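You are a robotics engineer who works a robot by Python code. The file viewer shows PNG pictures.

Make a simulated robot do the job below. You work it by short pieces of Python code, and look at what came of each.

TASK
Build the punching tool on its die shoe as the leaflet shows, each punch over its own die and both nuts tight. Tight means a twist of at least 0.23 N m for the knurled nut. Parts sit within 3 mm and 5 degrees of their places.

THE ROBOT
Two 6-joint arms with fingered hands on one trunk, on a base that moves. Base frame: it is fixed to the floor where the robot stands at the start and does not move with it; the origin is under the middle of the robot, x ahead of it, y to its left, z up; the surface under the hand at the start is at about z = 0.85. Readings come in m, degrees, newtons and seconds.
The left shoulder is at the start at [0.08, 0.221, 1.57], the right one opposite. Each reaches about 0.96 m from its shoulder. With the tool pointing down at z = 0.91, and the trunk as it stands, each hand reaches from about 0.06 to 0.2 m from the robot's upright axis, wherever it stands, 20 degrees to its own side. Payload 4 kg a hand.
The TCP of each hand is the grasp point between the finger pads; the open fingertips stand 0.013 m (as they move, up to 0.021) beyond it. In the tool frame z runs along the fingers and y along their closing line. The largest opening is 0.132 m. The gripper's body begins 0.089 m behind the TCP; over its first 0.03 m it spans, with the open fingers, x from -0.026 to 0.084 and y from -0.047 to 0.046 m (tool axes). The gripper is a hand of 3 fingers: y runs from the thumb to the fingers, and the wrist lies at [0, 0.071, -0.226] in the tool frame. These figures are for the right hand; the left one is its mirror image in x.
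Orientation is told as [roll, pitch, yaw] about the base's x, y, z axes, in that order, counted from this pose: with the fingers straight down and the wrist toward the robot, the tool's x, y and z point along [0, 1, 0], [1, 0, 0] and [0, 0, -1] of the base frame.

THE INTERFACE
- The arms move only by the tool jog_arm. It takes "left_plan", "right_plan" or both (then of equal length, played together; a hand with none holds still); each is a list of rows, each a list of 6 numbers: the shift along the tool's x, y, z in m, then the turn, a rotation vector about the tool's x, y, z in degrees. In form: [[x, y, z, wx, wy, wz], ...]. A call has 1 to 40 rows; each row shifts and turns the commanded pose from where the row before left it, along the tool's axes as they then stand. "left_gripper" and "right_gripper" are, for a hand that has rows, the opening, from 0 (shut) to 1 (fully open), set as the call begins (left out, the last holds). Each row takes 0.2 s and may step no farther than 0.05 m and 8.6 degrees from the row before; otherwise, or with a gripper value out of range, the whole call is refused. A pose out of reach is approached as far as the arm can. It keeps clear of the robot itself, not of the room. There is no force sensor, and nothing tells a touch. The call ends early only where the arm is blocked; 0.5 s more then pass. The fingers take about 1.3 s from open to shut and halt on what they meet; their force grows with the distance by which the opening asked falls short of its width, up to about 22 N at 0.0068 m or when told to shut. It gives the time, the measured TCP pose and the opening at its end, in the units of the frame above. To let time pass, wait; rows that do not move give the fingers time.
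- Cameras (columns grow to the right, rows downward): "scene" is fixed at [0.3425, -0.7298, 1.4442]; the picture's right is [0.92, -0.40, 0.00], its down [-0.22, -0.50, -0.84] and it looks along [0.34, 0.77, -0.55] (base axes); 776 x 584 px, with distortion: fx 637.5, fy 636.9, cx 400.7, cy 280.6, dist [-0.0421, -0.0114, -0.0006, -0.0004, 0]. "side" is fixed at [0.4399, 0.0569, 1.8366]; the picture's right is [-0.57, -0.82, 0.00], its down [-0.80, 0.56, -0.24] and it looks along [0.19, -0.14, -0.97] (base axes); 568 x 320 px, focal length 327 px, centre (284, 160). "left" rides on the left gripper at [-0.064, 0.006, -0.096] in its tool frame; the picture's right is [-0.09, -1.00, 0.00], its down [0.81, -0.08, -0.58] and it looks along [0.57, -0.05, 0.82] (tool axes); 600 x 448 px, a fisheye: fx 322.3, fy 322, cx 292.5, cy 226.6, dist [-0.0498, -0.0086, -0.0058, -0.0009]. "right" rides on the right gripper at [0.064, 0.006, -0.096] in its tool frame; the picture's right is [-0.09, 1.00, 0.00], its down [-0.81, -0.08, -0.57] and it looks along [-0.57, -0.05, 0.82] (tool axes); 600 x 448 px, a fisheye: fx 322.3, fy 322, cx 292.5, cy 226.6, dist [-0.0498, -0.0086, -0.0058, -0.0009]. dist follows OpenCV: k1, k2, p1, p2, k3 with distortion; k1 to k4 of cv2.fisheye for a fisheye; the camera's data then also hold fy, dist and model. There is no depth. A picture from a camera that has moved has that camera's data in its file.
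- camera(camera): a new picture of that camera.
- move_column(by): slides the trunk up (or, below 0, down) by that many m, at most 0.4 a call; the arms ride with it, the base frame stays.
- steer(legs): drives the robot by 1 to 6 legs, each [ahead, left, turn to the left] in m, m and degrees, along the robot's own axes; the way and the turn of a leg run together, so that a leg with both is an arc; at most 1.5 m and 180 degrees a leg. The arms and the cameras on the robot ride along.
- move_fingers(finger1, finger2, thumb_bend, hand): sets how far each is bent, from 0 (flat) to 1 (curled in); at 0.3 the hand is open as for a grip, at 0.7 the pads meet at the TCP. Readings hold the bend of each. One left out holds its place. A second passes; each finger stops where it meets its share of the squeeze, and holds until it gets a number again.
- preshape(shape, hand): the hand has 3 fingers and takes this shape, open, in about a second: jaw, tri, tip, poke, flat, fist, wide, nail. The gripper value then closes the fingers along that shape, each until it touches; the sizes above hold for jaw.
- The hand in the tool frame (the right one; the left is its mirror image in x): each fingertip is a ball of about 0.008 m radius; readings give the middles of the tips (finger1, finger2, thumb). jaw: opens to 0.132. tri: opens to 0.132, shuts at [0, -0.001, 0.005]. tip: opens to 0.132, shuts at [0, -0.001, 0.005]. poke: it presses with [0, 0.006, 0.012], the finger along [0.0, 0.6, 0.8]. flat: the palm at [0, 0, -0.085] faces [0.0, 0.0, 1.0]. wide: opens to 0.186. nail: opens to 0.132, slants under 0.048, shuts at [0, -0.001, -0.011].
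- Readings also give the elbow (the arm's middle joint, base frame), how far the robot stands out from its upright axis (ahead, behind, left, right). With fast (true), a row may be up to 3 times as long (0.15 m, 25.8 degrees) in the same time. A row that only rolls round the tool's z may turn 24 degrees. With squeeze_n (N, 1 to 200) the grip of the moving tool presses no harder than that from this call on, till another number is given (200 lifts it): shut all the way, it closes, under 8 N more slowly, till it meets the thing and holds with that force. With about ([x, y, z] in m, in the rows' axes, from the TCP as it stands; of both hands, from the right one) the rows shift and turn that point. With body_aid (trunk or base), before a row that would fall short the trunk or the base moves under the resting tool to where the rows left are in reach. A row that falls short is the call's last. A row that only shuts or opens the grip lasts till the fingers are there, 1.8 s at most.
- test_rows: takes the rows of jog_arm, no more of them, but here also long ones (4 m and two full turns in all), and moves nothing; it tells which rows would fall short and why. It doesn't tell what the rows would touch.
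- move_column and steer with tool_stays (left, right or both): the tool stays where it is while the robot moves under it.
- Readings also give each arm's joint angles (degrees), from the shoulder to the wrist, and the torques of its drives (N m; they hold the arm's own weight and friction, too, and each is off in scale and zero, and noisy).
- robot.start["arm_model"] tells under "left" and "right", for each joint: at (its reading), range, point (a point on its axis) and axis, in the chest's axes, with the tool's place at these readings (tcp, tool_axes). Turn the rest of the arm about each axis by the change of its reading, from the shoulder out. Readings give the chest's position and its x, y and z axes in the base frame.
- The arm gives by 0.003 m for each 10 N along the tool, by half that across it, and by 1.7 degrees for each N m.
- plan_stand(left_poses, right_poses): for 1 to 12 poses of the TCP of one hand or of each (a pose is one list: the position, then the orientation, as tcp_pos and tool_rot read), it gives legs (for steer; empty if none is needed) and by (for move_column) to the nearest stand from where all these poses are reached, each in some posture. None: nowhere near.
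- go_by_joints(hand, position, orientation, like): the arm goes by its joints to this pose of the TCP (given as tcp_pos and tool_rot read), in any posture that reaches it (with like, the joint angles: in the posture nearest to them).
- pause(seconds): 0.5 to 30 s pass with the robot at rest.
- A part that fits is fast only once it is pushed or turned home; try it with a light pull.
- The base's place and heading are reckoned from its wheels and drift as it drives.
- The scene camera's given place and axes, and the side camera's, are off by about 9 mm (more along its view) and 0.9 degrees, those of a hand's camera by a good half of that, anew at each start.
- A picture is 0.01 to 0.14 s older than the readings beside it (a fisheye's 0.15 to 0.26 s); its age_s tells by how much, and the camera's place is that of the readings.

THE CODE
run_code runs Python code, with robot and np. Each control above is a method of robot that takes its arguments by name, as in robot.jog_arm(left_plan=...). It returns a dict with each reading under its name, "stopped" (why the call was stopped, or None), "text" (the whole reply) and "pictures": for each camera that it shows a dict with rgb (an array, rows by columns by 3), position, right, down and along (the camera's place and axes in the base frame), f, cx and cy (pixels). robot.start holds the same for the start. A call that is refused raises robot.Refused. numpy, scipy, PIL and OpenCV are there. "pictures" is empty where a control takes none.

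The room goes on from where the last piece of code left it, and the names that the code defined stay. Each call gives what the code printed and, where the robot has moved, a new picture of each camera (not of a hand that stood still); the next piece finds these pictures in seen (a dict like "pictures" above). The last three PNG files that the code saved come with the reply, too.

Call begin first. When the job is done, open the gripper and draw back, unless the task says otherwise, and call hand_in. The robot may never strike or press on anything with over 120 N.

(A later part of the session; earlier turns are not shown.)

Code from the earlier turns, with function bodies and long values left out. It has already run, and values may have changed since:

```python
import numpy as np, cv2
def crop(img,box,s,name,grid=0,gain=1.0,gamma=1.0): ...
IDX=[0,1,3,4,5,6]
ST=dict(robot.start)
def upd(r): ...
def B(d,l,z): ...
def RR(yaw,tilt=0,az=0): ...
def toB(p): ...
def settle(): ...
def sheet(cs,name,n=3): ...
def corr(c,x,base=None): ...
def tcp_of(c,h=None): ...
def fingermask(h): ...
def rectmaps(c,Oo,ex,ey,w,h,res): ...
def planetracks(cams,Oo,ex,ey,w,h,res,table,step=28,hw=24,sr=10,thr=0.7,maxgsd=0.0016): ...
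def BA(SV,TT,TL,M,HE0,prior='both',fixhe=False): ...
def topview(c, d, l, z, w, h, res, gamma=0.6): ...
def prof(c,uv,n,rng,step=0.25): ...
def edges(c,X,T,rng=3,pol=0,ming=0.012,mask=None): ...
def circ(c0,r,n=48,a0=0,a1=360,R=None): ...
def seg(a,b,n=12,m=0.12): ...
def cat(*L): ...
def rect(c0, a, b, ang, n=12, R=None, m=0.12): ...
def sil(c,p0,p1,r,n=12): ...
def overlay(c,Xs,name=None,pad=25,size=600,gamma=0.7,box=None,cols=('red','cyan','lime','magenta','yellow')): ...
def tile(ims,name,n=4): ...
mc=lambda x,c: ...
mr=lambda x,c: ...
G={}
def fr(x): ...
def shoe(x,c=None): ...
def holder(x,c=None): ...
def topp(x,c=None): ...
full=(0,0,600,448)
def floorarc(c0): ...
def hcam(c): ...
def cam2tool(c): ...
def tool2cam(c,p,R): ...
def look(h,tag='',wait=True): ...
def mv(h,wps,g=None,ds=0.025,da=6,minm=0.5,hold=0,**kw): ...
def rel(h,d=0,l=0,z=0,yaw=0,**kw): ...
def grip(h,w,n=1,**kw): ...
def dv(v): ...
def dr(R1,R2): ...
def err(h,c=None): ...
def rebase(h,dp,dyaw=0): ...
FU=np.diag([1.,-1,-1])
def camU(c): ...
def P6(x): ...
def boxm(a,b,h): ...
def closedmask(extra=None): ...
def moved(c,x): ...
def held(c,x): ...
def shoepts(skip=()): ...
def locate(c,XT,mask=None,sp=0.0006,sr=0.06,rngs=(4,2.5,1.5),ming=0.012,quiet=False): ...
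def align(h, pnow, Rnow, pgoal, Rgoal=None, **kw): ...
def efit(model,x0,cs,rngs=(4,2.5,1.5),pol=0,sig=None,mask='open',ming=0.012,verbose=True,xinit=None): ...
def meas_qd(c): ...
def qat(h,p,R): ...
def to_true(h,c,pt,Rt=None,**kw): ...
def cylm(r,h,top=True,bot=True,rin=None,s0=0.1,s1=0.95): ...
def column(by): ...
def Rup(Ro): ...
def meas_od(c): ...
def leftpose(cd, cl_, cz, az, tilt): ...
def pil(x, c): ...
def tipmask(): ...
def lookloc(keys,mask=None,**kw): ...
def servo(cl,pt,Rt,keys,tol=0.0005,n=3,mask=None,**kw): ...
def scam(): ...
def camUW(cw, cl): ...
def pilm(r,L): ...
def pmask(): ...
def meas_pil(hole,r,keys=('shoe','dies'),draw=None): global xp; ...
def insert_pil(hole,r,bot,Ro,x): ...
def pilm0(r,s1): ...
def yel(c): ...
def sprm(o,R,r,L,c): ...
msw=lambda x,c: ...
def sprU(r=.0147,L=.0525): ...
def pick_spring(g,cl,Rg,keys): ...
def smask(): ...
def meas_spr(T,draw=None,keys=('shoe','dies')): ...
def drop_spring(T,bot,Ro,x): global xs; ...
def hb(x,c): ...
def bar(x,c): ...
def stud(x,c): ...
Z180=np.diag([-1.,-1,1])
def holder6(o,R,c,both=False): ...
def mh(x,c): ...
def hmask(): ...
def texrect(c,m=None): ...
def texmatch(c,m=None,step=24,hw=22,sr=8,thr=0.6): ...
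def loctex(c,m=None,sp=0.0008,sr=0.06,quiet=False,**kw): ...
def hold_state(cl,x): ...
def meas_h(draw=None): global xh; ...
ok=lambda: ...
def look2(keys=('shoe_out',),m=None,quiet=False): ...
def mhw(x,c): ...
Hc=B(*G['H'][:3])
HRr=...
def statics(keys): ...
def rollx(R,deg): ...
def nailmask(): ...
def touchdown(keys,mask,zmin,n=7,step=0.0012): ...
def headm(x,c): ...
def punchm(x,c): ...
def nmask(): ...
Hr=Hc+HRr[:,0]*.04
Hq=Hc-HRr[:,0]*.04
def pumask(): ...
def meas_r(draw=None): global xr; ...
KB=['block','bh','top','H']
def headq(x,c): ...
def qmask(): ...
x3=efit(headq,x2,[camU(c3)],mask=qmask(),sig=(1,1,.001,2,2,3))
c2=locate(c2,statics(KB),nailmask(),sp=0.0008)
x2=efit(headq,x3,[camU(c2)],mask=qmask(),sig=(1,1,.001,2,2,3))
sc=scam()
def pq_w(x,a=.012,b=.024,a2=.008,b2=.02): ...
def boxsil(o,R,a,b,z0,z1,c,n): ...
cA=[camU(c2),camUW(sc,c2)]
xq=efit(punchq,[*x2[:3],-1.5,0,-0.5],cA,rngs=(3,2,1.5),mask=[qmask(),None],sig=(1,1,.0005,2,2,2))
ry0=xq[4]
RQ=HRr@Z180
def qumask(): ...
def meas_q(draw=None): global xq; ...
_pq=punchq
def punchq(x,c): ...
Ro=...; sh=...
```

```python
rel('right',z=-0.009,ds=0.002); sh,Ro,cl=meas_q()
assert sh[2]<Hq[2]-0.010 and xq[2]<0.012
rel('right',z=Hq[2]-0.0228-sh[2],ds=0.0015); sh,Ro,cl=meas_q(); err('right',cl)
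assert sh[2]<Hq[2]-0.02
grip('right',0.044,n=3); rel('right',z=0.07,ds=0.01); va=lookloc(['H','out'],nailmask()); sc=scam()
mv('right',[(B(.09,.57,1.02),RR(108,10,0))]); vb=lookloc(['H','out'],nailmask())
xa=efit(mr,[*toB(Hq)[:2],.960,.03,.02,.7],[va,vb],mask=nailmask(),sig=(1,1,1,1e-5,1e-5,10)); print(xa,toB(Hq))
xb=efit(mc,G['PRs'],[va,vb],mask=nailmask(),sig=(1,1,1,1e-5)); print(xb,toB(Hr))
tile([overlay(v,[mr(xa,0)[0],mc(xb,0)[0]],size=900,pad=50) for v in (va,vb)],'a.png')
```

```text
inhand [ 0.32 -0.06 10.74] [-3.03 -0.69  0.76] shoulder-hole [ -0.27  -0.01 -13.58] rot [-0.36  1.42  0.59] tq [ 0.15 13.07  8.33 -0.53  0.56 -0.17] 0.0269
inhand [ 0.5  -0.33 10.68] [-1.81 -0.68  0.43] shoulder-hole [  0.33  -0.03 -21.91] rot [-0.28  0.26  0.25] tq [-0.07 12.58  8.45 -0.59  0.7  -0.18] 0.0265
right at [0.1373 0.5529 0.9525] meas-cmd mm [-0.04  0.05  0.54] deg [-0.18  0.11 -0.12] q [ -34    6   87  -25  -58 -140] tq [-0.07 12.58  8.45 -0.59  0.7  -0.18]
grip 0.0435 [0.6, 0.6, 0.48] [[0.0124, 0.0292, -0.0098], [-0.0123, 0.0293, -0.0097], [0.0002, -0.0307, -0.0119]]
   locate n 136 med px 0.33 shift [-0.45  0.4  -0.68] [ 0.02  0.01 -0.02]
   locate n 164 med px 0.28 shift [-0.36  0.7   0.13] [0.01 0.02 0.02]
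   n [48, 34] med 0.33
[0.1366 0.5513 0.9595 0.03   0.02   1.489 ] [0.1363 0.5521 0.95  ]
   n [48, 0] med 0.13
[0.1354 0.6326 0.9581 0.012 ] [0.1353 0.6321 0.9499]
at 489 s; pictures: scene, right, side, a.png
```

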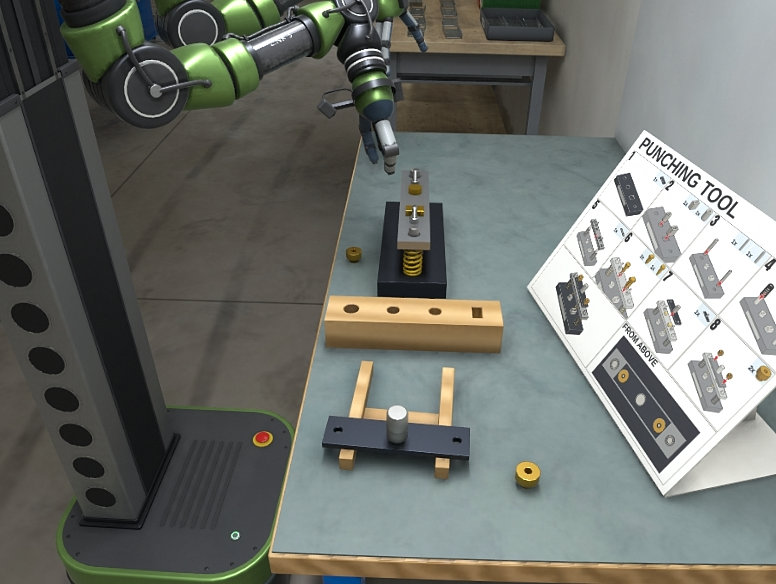

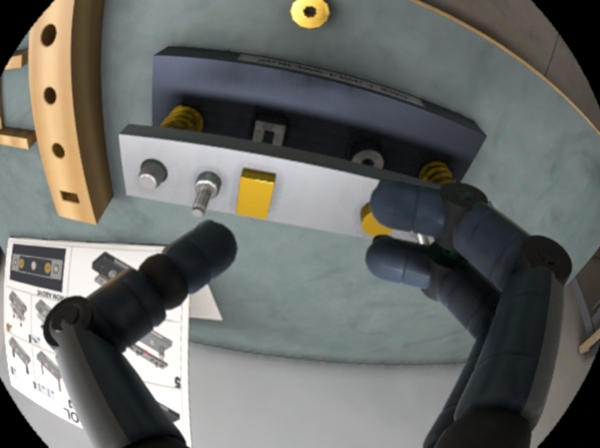

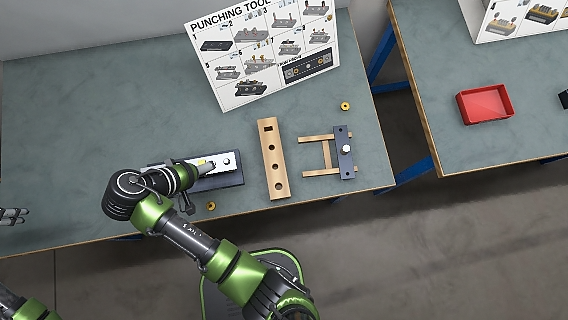

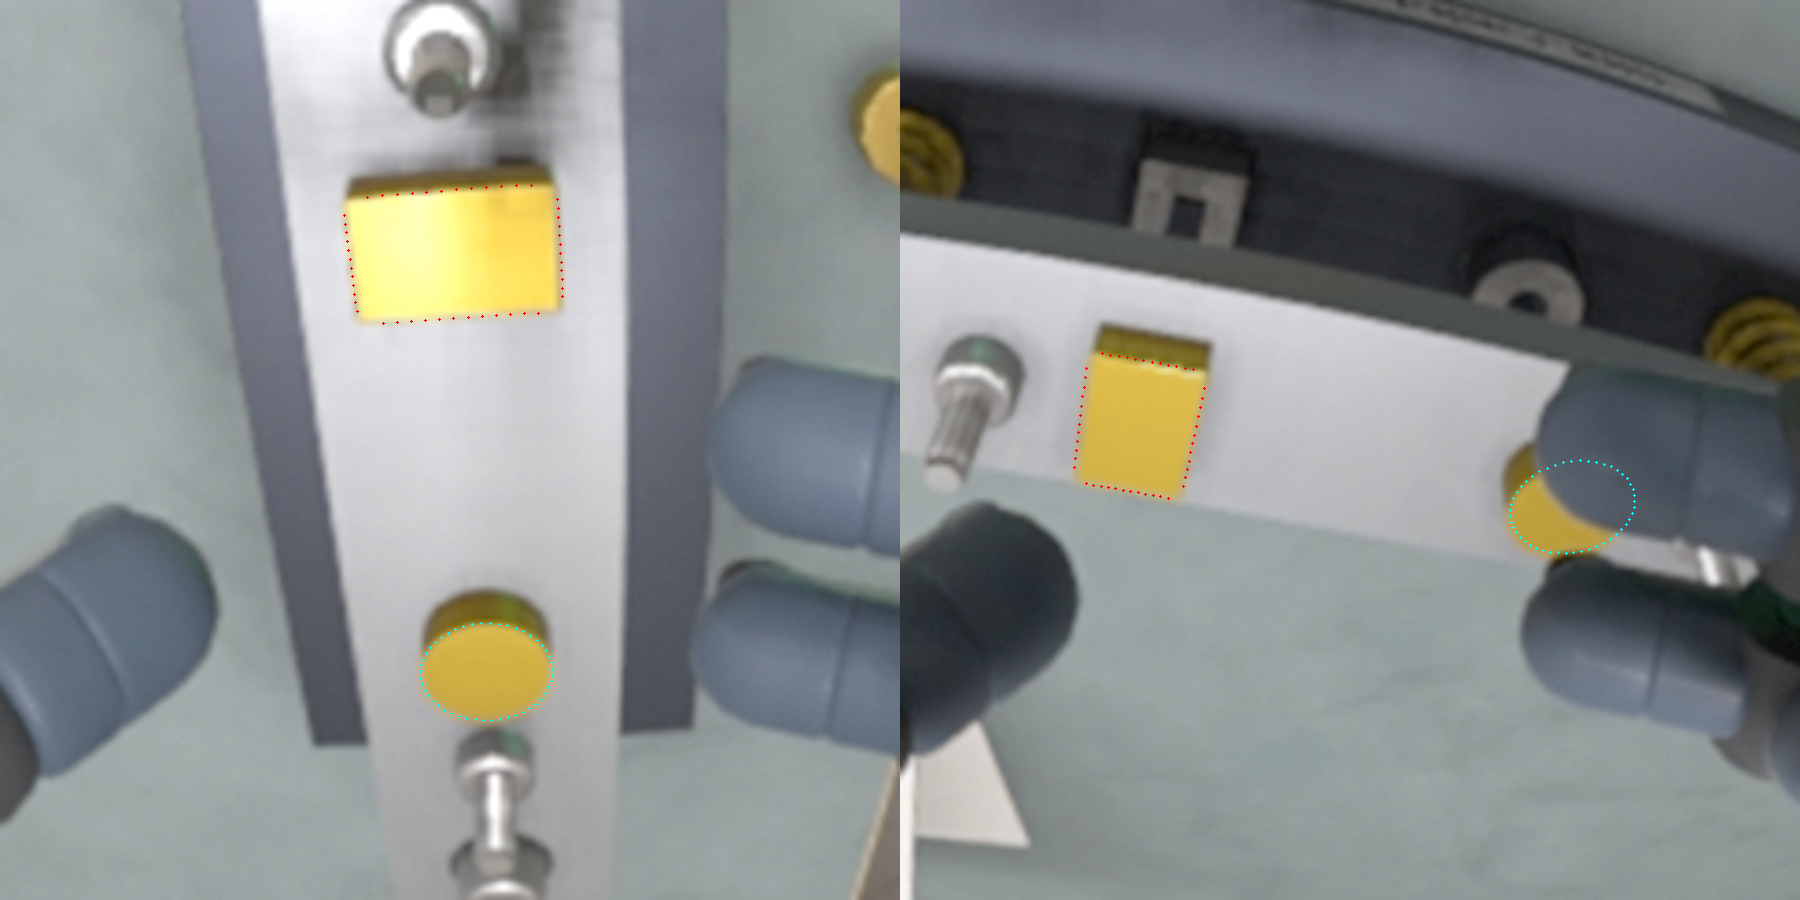

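```python
G['PQs']=xa
upd(robot.preshape(shape='jaw',hand='right'))
To,TR=fr(G['top']); Rg=RR(90+G['top'][3]); SH=B(*G['sh'][:3])
mv('right',[(B(.10,.4,1.03),RR(105)),(SH+[0,0,.08],Rg),(SH+[0,0,.03]-0.002*Rg[:,1],Rg,0.015)],g=0.042/0.132,ds=0.03)
c=look('right'); cl=loctex(c,closedmask()); err('right',cl)
xt=efit(topp,G['top'],[cl,scam()],mask=[closedmask(),None],sig=[1,1,1e-4,100]+[1e-5]*4); print(xt-G['top'])
overlay(cl,[topp(G['top'])[0],mc(G['sh'],0)[0]],'a.png',box=(150,0,450,330),size=900)
```

```text
loctex n 76 med px 0.11 shift [-0.39 -0.67 -0.43] [0.01 0.03 0.03]
right at [0.1269 0.1312 0.9439] meas-cmd mm [-1.09 -0.89 -0.98] deg [ 0.04 -0.1  -0.12] q [ 15   8  82 -39 -83 -99] tq [-1.02 11.41  7.42 -0.58  0.24 -0.21]
   n [82, 126] med 0.37
[-0.0001  0.0001  0.0001  0.1108  0.      0.      0.      0.    ]
at 496 s; pictures: scene, right, side, a.png
```

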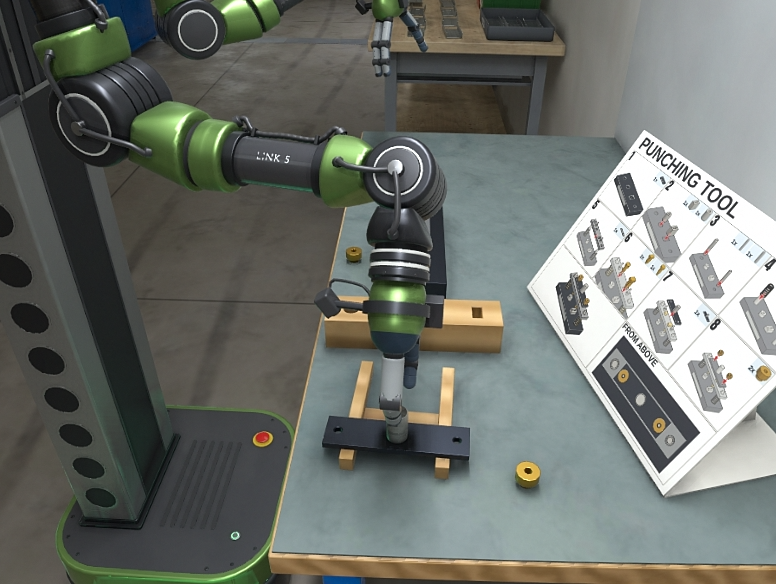

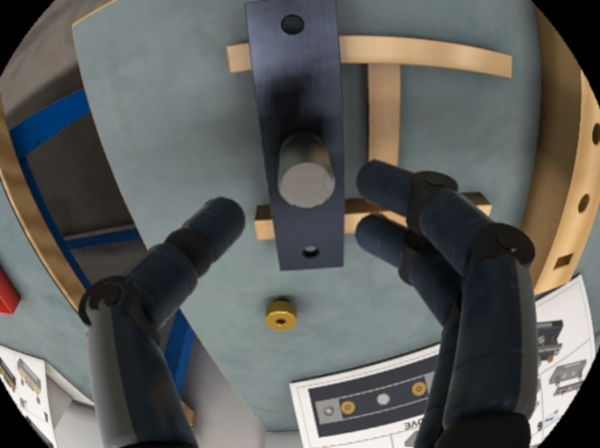

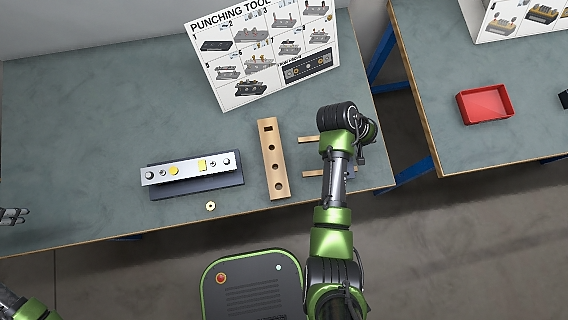

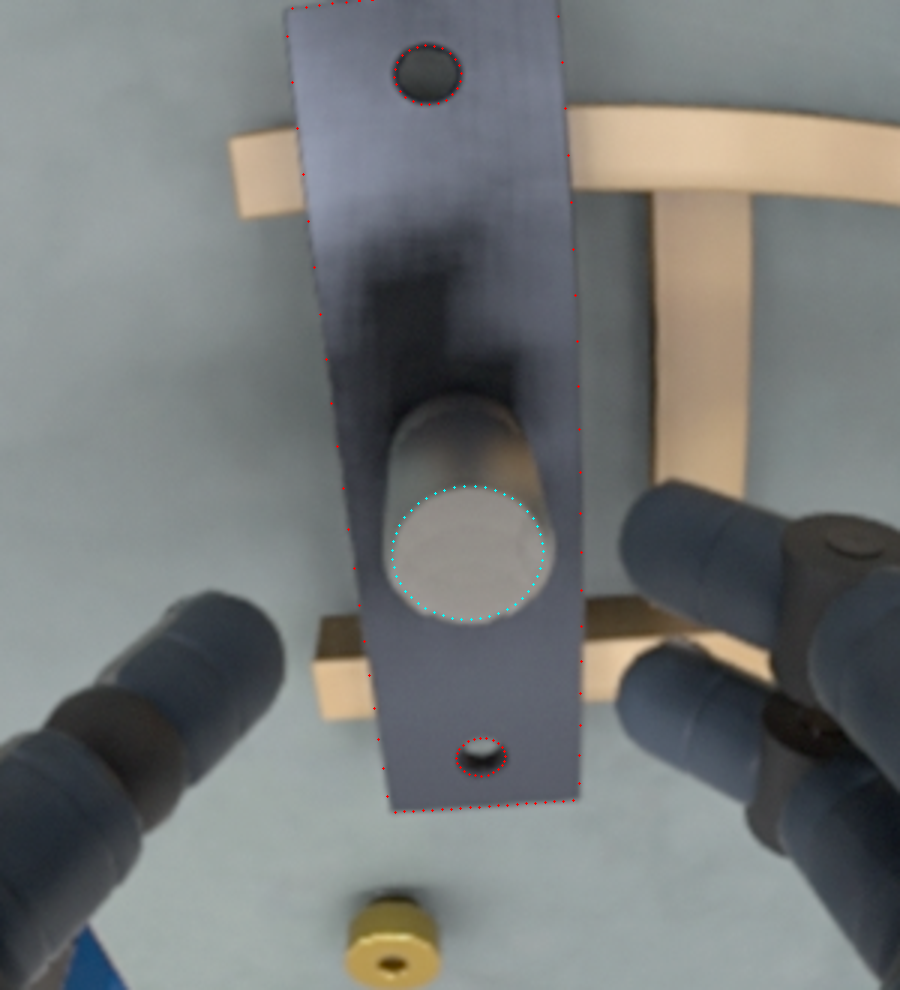

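```python
import inspect
import os
print(os.getcwd(), sorted(os.listdir('.'))[-60:])
print(ST['right_tcp_pos'] if 'right_tcp_pos' in ST else ST.keys())
c=look('right'); crop(c,full,1.6,'a.png')
cs=scam(); crop(cs,(0,0,776,584),1.4,'b.png')
print(toB(cam2tool(cl)[0]))
```

```text
/workdir/runs/start0 ['.link', '.mark', '.new', '.shown', 'a.png', 'b.png', 'c.png', 'lib.py', 'lib10.py', 'lib2.py', 'lib3.py', 'lib4.py', 'lib5.py', 'lib6.py', 'lib7.py', 'lib8.py', 'lib9.py', 'now.json', 'pics', 'printed.txt']
[0.5498, -0.2473, 0.9446]
[0.1269 0.1312 0.9439]
at 496 s; pictures: scene, side, a.png, b.png
```

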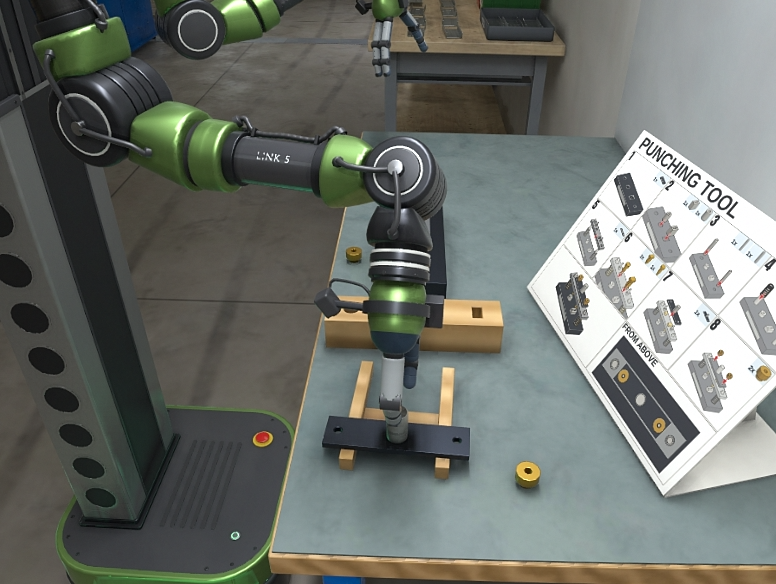

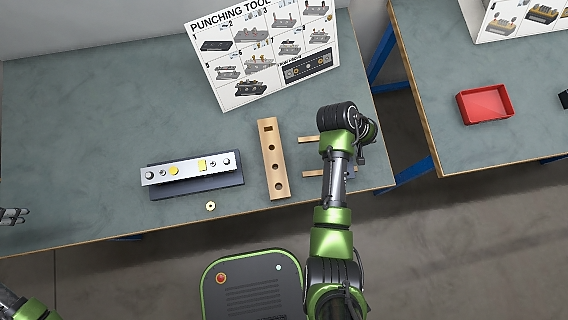

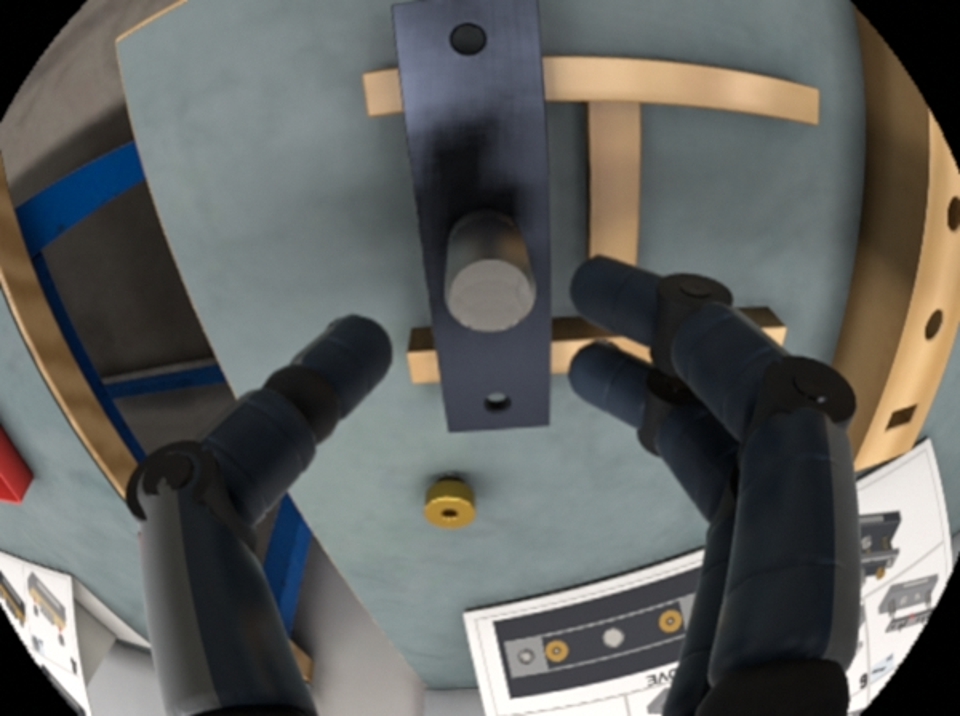

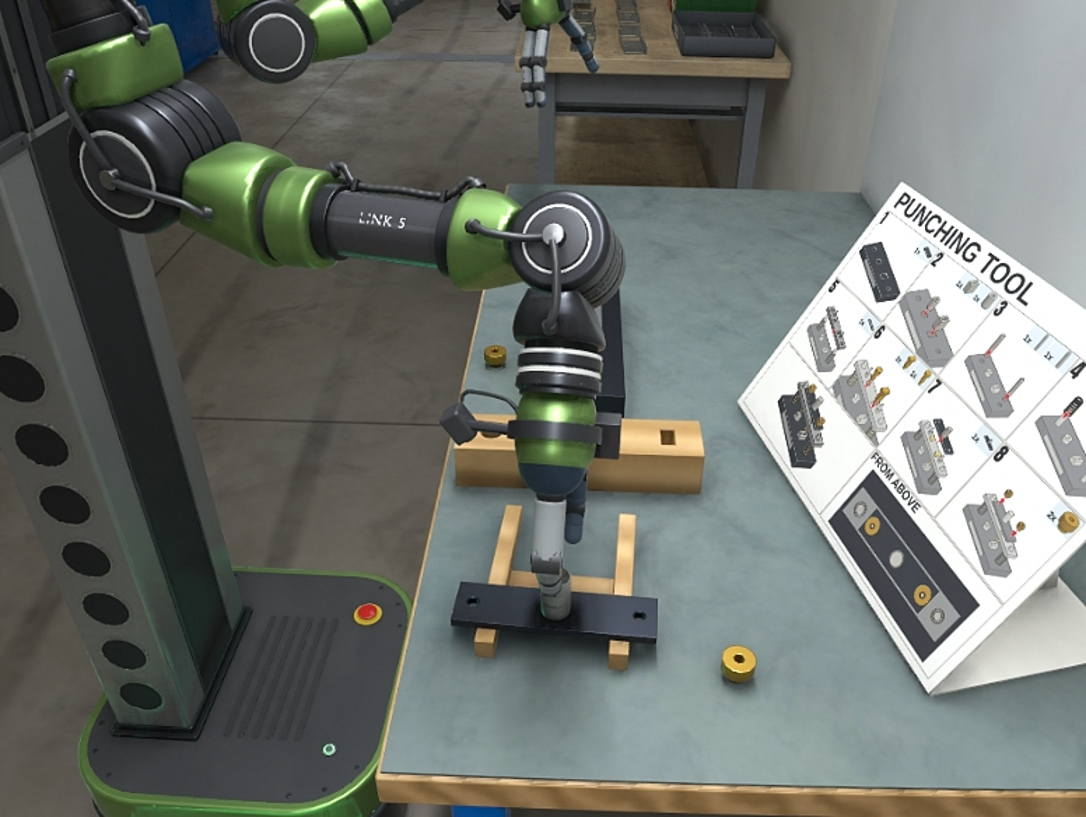

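```python
tm=tipmask()
cl=lookloc(['top','block'],tm)
pt=B(*G['sh'][:2],0.906)-0.002*Rg[:,1]
cl=servo(cl,pt+[0,0,0.016],Rg,['top','block'],n=1,mask=tm,ds=0.01)
cl=servo(cl,pt,Rg,['top','block'],n=2,mask=tm,ds=0.006)
err('right',cl)
crop(cl,full,1.6,'a.png')
```

```text
locate n 168 med px 0.3 shift [-0.26 -0.77 -0.5 ] [-0.01  0.03  0.01]
  servo [0.24 0.3  0.17]
  servo [-0.03  0.62  0.61]
  servo [-0.14 -0.29 -0.47]
right at [0.1278 0.1318 0.9055] meas-cmd mm [-0.89 -0.43 -0.62] deg [ 0.14 -0.17  0.01] q [ 15   9  75 -40 -78 -95] tq [-0.3  12.45  7.08 -0.5   0.31 -0.16]
at 501 s; pictures: scene, right, side, a.png
```

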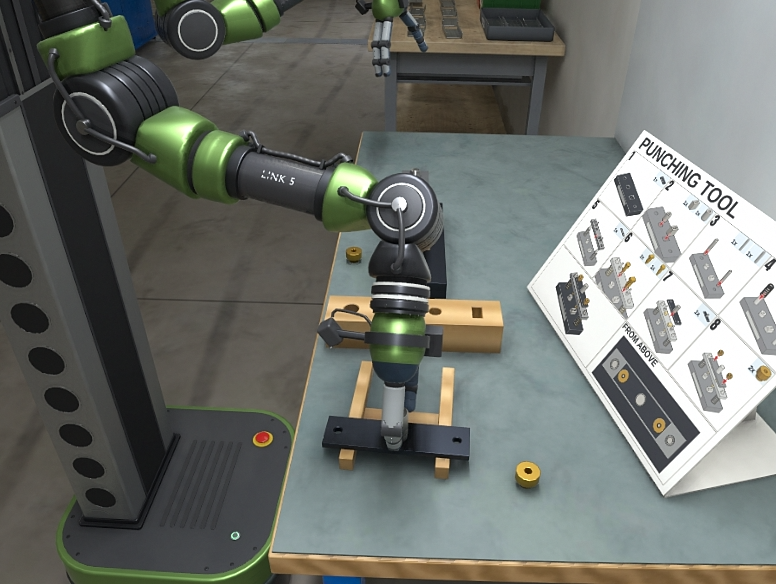

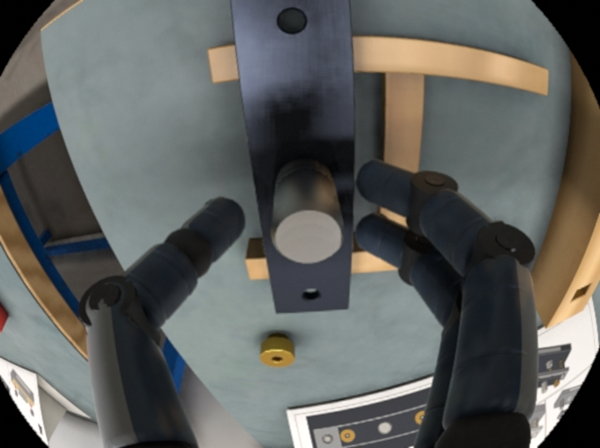

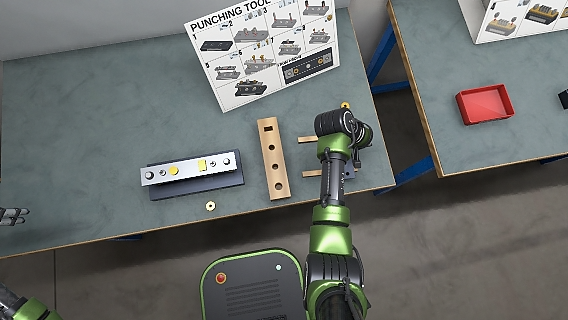

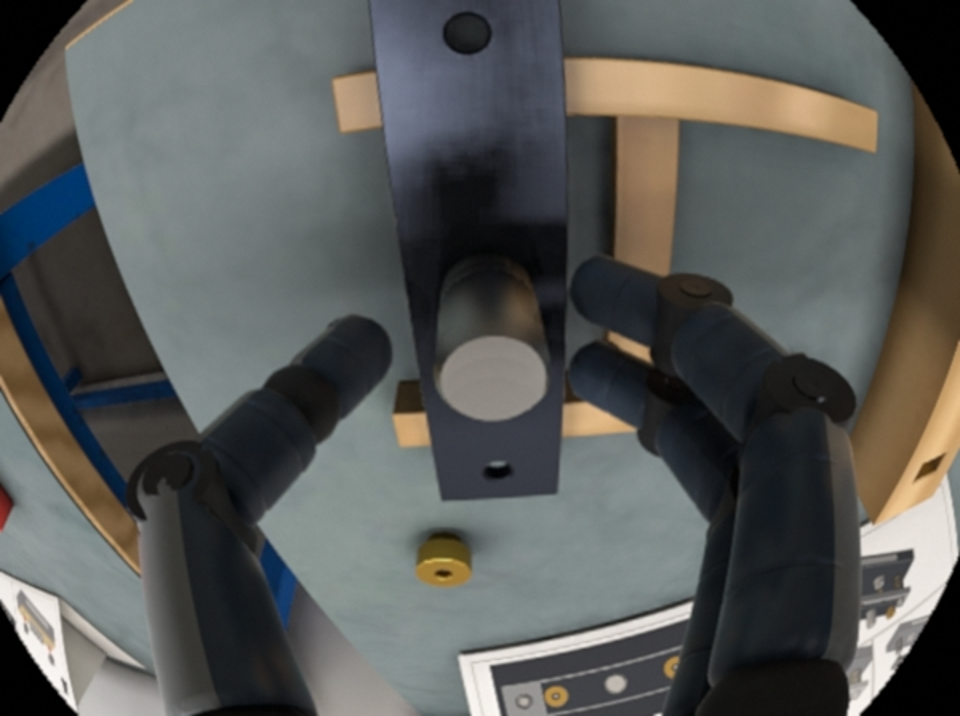

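```python
grip('right',0.03,2)
grip('right',0.0,3,squeeze_n=6)
grip('right',0.0,3,squeeze_n=200)
c1=lookloc(['top','block']); err('right',c1)
rel('right',z=0.012,ds=0.003,hold=2)
c2=look('right'); err('right',c2); print(ST['right_grip_width'],ST['right_fingertips'])
tile([crop(c1,full,1.2,None),crop(c2,full,1.2,None)],'a.png',2)
cs=scam(); crop(cs,(300,370,500,490),5,'b.png',gamma=0.7)
```

```text
grip 0.0292 [0.61, 0.61, 0.61] [[0.012, 0.0235, 0.0059], [-0.0114, 0.0228, 0.0046], [-0.0002, -0.0236, 0.0046]]
grip 0.0188 [0.65, 0.64, 0.65] [[0.0121, 0.017, 0.0046], [-0.0121, 0.0172, 0.0048], [0.0005, -0.0179, 0.004]]
grip 0.0175 [0.66, 0.65, 0.65] [[0.0118, 0.0154, 0.0051], [-0.0123, 0.0165, 0.0056], [-0.0007, -0.0154, 0.0038]]
   locate n 139 med px 0.29 shift [-0.09 -0.3  -0.41] [ 0.02  0.   -0.01]
right at [0.1276 0.1315 0.9046] meas-cmd mm [-1.1  -0.67 -1.58] deg [ 0.18 -0.17 -0.02] q [ 15   9  74 -40 -78 -95] tq [-1.23 13.09  7.19 -0.51  0.26 -0.09]
right at [0.1286 0.1318 0.9172] meas-cmd mm [-0.06 -0.45 -0.95] deg [ 0.16 -0.18  0.02] q [ 15   9  77 -40 -79 -97] tq [-1.02 16.13  9.11 -0.83  0.24 -0.13]
0.0175 [[0.0118, 0.0154, 0.0051], [-0.0123, 0.0165, 0.0056], [-0.0007, -0.0154, 0.0038]]
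at 507 s; pictures: scene, right, side, a.png, b.png
```

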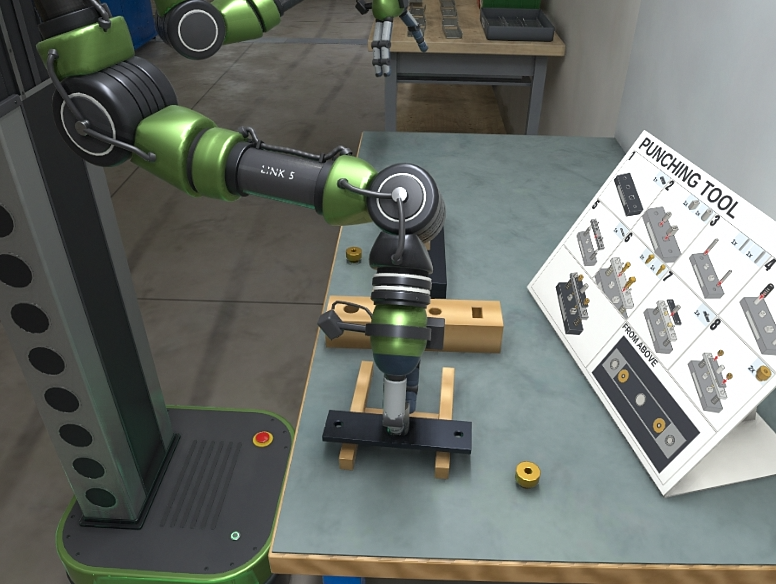

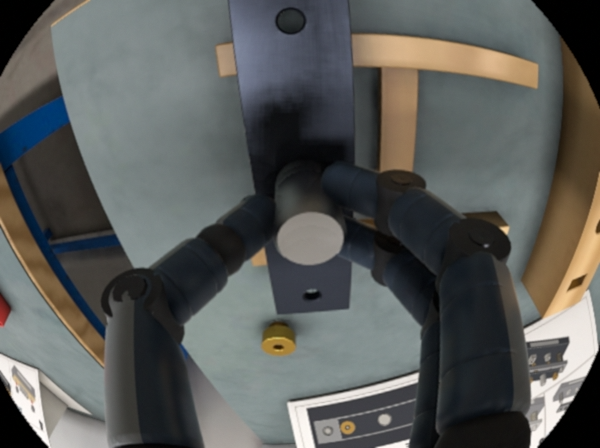

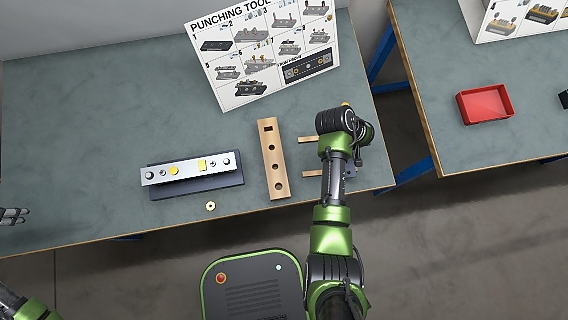

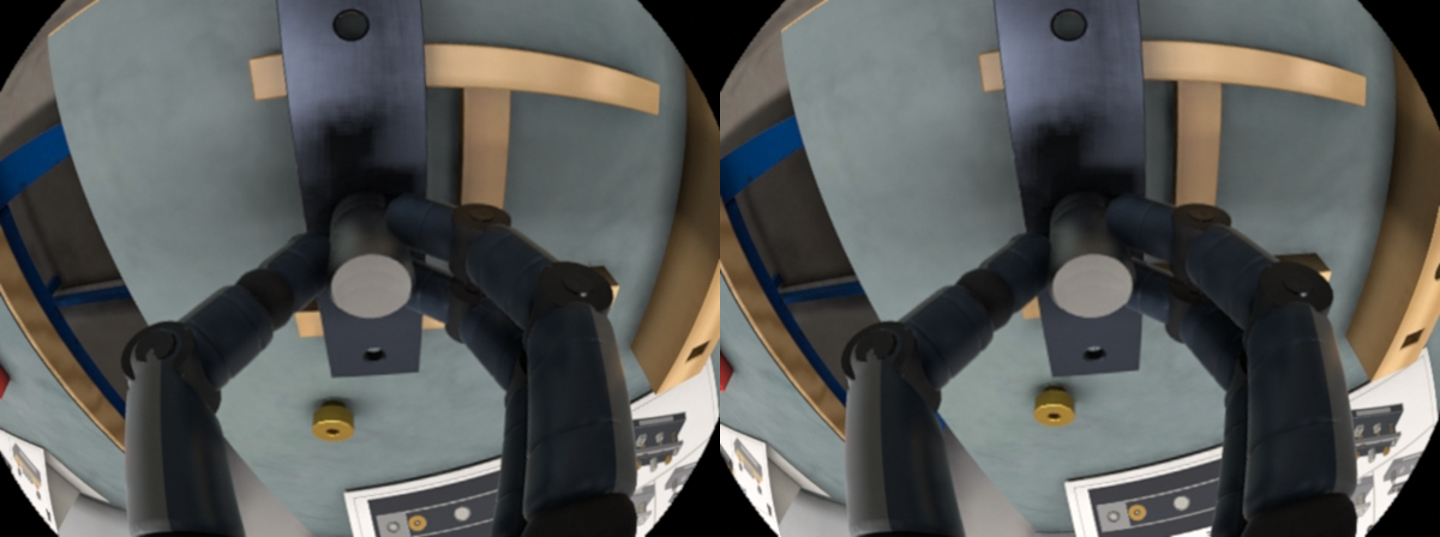

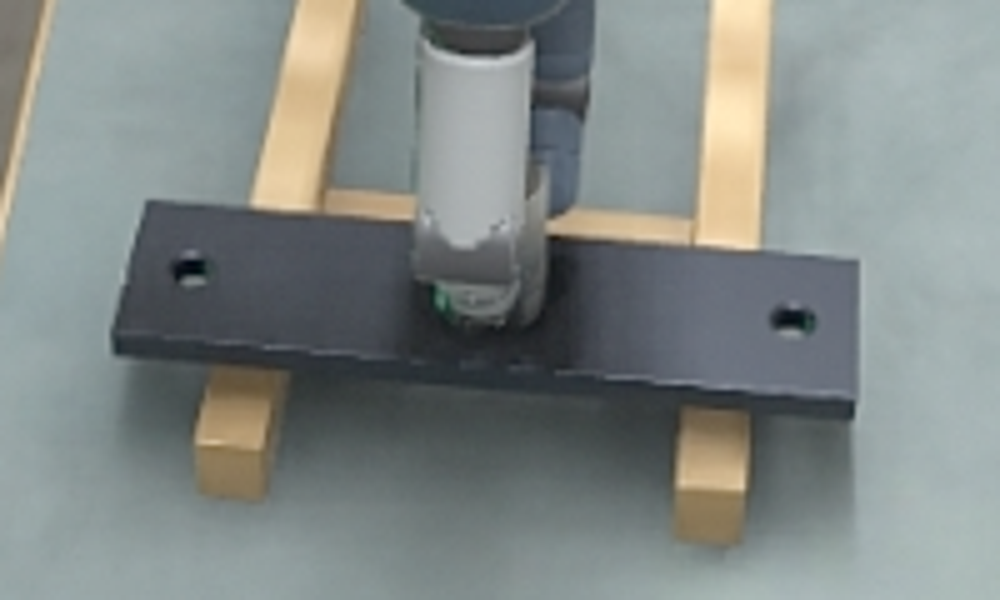

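```python
rel('right',z=0.06,ds=0.012,hold=2)
c3=look('right'); err('right',c3); print(ST['right_grip_width'])
cs3=scam()
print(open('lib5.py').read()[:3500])
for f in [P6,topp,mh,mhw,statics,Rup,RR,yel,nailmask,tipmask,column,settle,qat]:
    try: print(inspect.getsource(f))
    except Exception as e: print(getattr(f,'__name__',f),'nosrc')
print(FU)
```

```text
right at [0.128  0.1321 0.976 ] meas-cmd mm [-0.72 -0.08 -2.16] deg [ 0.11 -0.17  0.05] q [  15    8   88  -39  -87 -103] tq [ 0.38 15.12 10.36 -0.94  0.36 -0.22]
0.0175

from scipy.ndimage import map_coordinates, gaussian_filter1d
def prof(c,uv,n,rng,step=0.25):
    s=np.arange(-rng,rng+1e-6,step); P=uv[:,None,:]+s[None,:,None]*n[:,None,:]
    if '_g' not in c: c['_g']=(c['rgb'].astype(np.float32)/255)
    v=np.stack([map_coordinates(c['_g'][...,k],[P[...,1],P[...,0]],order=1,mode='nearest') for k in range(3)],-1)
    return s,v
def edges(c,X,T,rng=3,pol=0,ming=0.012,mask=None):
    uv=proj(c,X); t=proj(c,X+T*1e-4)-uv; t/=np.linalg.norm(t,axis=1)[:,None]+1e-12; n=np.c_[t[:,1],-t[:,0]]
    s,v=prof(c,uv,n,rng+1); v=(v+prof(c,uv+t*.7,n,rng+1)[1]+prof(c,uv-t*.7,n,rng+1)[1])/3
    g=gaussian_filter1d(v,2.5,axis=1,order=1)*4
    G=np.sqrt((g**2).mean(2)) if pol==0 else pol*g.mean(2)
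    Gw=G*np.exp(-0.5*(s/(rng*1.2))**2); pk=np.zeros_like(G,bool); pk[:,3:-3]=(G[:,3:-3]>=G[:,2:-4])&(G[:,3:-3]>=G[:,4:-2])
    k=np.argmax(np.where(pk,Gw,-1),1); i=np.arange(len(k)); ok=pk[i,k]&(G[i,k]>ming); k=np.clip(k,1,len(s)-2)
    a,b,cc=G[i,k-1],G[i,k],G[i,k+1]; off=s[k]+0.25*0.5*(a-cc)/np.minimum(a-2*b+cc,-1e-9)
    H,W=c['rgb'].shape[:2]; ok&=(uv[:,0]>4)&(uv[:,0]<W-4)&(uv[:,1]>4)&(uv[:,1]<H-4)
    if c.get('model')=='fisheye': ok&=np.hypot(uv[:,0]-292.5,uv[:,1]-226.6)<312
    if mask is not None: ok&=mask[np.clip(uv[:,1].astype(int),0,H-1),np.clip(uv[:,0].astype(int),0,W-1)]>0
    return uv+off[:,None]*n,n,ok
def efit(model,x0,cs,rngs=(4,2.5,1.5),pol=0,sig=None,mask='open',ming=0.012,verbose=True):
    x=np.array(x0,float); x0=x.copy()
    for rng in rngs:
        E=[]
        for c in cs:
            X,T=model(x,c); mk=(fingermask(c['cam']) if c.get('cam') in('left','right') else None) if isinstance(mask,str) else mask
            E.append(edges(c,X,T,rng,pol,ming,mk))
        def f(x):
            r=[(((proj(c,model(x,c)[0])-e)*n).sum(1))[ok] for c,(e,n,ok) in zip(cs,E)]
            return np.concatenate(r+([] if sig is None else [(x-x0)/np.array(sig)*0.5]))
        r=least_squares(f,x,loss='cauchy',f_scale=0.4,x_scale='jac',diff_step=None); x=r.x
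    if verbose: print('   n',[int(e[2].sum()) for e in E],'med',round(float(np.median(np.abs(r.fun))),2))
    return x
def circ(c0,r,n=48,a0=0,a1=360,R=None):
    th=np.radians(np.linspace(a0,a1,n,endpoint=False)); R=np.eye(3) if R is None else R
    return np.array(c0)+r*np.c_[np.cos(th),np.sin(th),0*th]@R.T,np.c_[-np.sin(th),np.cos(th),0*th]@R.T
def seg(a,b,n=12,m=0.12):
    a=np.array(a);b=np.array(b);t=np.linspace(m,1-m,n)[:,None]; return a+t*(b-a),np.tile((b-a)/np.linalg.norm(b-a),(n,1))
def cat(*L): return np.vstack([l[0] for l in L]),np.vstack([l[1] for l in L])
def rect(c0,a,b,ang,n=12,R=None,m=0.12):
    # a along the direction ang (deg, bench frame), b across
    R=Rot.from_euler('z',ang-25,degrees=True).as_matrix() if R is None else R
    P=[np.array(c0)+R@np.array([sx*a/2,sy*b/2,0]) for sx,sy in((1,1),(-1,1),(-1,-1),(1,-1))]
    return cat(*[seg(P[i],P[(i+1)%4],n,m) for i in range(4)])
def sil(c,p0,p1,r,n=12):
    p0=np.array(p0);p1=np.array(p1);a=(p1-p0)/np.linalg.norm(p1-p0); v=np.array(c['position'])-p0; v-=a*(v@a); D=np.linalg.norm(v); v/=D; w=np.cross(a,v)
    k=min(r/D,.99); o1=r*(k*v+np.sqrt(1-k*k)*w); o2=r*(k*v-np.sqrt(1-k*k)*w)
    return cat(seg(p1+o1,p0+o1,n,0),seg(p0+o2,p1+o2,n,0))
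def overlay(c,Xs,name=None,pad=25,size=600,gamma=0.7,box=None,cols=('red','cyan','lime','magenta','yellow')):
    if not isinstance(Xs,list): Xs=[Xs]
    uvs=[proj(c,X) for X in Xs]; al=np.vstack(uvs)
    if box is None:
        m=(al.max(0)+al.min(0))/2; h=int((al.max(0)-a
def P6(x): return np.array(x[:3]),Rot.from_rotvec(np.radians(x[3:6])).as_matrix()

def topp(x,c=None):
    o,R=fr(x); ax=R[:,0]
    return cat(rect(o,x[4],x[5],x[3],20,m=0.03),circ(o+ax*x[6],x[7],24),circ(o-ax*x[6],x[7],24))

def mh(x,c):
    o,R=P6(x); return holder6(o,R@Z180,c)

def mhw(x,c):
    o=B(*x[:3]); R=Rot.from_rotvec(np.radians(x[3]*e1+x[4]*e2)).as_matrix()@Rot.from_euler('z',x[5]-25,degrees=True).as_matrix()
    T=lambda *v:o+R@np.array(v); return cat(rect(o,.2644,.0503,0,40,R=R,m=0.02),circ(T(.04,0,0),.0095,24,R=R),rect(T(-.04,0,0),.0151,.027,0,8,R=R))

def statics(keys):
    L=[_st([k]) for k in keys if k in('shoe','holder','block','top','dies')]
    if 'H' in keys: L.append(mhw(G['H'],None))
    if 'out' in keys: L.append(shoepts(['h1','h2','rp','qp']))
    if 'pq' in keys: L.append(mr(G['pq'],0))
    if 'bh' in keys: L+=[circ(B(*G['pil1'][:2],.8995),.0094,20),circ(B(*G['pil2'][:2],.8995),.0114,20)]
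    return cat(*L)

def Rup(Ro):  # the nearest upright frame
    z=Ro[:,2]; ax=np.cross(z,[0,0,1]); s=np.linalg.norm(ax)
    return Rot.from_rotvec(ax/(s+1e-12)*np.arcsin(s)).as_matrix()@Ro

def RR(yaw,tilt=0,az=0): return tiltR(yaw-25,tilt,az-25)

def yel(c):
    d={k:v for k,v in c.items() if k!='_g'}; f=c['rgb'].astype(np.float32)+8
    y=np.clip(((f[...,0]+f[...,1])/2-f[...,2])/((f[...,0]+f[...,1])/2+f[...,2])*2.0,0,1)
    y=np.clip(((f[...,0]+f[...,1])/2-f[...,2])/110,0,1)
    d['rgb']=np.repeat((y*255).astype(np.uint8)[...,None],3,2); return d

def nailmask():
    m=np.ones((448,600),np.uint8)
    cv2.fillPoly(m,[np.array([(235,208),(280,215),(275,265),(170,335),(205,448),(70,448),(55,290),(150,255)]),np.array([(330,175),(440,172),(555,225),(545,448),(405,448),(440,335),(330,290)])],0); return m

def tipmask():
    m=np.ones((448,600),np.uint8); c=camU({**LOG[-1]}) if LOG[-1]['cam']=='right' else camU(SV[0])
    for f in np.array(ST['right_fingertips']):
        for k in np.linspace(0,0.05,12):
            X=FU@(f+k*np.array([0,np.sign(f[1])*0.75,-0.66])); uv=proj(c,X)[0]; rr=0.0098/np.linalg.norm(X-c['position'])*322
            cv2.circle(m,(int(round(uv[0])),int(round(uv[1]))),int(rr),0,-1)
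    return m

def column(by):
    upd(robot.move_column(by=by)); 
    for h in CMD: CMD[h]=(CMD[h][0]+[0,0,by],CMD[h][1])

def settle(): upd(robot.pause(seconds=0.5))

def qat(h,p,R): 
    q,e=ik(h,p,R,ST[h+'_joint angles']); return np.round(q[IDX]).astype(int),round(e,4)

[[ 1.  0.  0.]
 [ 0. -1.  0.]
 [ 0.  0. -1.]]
at 509 s; pictures: scene, right, side
```

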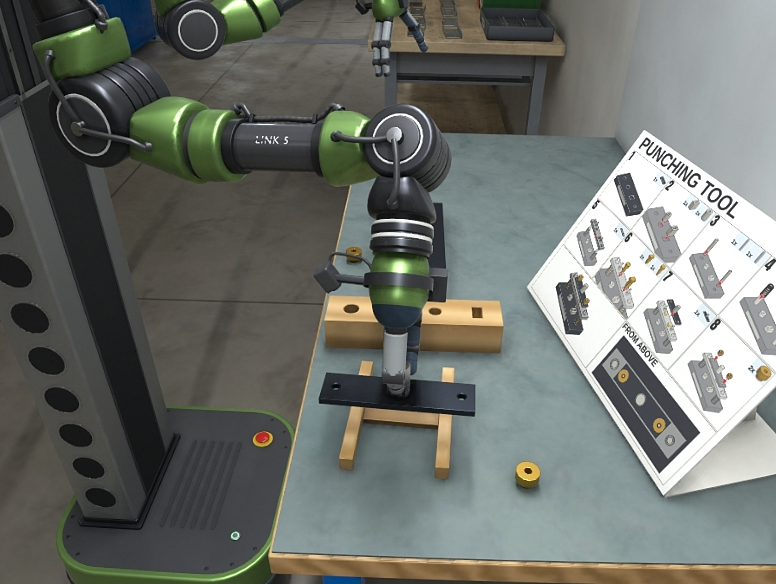

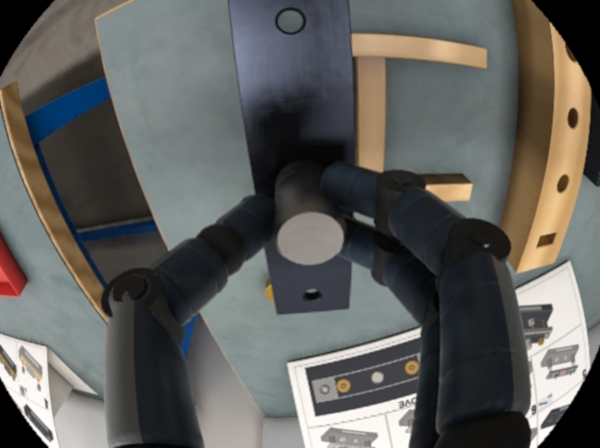

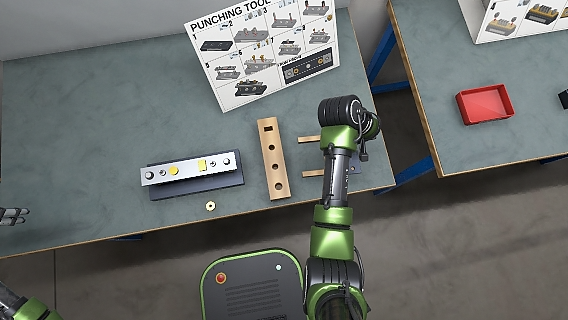

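```python
def plate6(o,R,c=None,shank=True):
    ax=R[:,0]
    L=[rect(o,.1693,.0434,0,24,R=R,m=0.03),circ(o+ax*.0699,.0053,24,R=R),circ(o-ax*.0699,.0053,24,R=R)]
    if shank: L.append(circ(o+R[:,2]*0.0377,0.011,30,R=R))
    return cat(*L)
def mp(x,c):
    o,R=P6(x); return plate6(o,R,c,shank=(c.get('cam')=='right'))
cmk=closedmask()
xp0=np.array([0,-0.002,-0.0285,0,0,0.])
# before lifting, from world
p,R=cam2tool(c1); RU=R@FU; print('expected',RU.T@(B(*G['top'][:3])-p))
for nm,c in (('c1',c1),('c2',c2),('c3',c3)):
    x=efit(mp,xp0,[camU(c)],mask=cmk,sig=[.003,.003,.003,3,3,3]); print(nm,np.round(x[:3]*1000,2),np.round(x[3:],2))
cl=loctex(c3,closedmask())
xp=efit(mp,x,[camU(c3),camUW(cs3,cl)],mask=[cmk,None],sig=[.003,.003,.003,3,3,3],rngs=(2.5,1.5)); print(np.round(xp[:3]*1000,2),np.round(xp[3:],2))
tile([overlay(camU(c3),mp(xp,c3)[0],size=800),overlay(camUW(cs3,cl),mp(xp,cs3)[0],size=800)],'a.png',2)
```

```text
expected [-0.0005 -0.0025 -0.0274]
   n [115] med 0.43
c1 [ -0.25  -2.57 -26.6 ] [-0.12 -0.27 -0.2 ]
   n [115] med 0.27
c2 [ -0.18  -2.4  -26.88] [ 0.73 -0.56  0.03]
   n [115] med 0.35
c3 [ -0.77  -2.19 -27.54] [ 0.87 -0.45  0.2 ]
   loctex n 50 med px 0.1 shift [ 0.52 -0.75 -0.13] [0.03 0.   0.01]
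   n [115, 143] med 0.34
[ -0.31  -2.12 -27.1 ] [ 0.91 -0.51  0.27]
at 509 s; pictures: a.png
```

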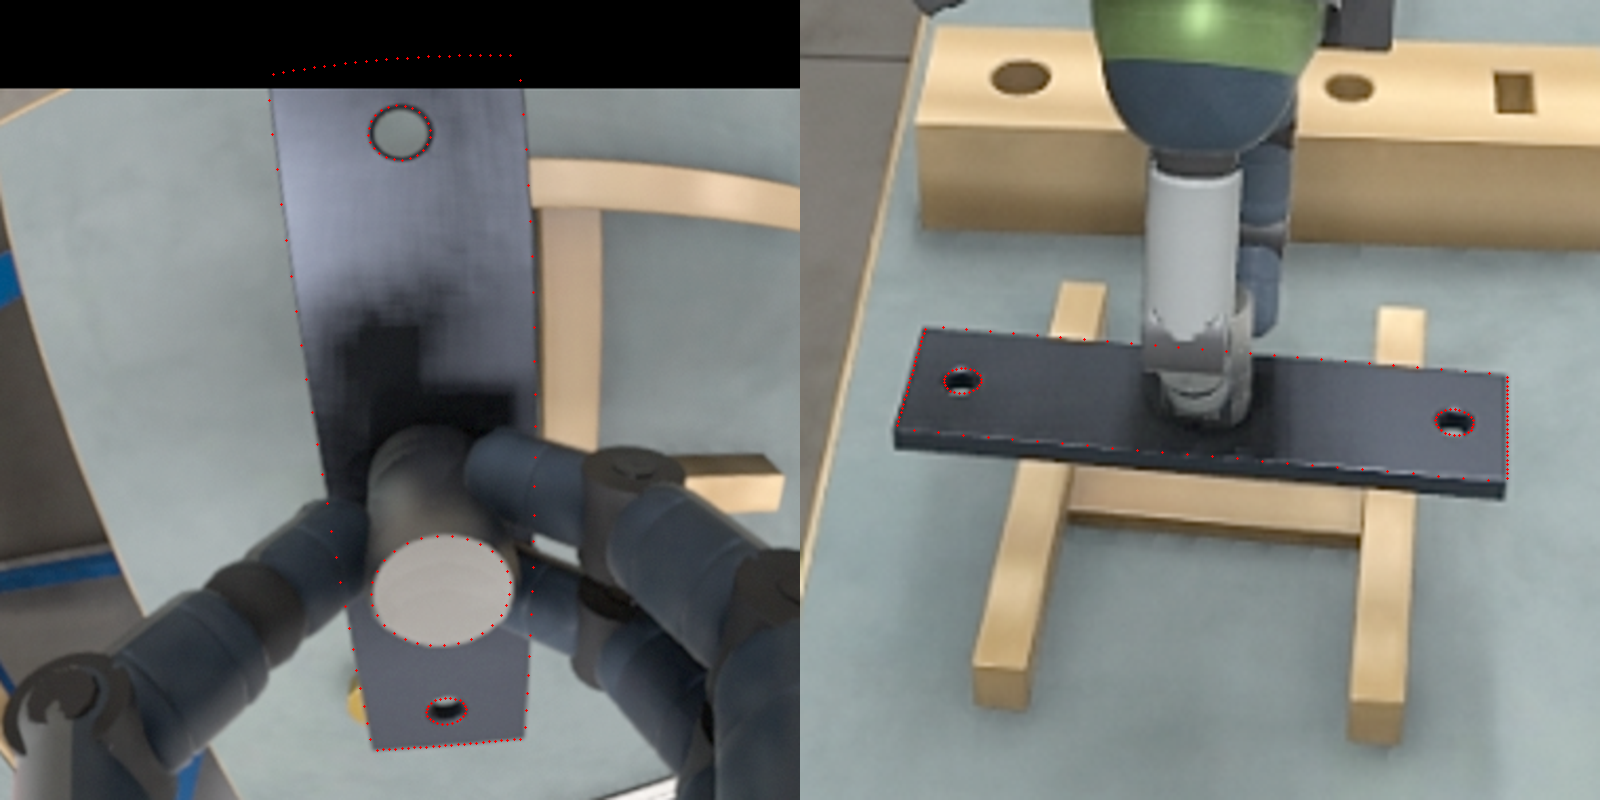

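```python
print(toB(Hc), HRr)
Rt=RR(180.74)
pa=B(0.128,0.20,1.05); pb=B(0.135,0.40,1.05); pc=B(0.135,0.592,1.05)
for p_,R_ in ((pa,RR(110)),(pb,RR(160)),(pc,Rt),(pc-[0,0,0.055],Rt)): print(qat('right',p_,R_))
mv('right',[(B(0.128,0.132,1.03),RR(90),0.015),(pa,RR(110)),(pb,RR(160)),(pc,Rt)],ds=0.02,da=4,hold=2)
c=look('right'); err('right',c); crop(c,full,1.6,'a.png',gamma=0.8)
```

```text
[0.1358 0.5921 0.95  ] [[ 0.4108 -0.9117 -0.0026]
 [ 0.9117  0.4108  0.0029]
 [-0.0015 -0.0036  1.    ]]
(array([   7,    4,  105,  -35,  -89, -123]), 0.0)
(array([ -17,    0,  109,  -23,  -77, -145]), 0.0)
(array([ -38,   11,   96,  -24,  -75, -143]), 0.0)
(array([ -38,   10,   88,  -25,  -67, -140]), 0.0)
right at [0.1345 0.5915 1.0505] meas-cmd mm [-0.46 -0.49  0.46] deg [ 0.19 -0.25 -0.15] q [ -38   10   98  -24  -75 -143] tq [-0.16 15.97 10.18 -0.56  0.86 -0.14]
at 517 s; pictures: scene, right, side, a.png
```

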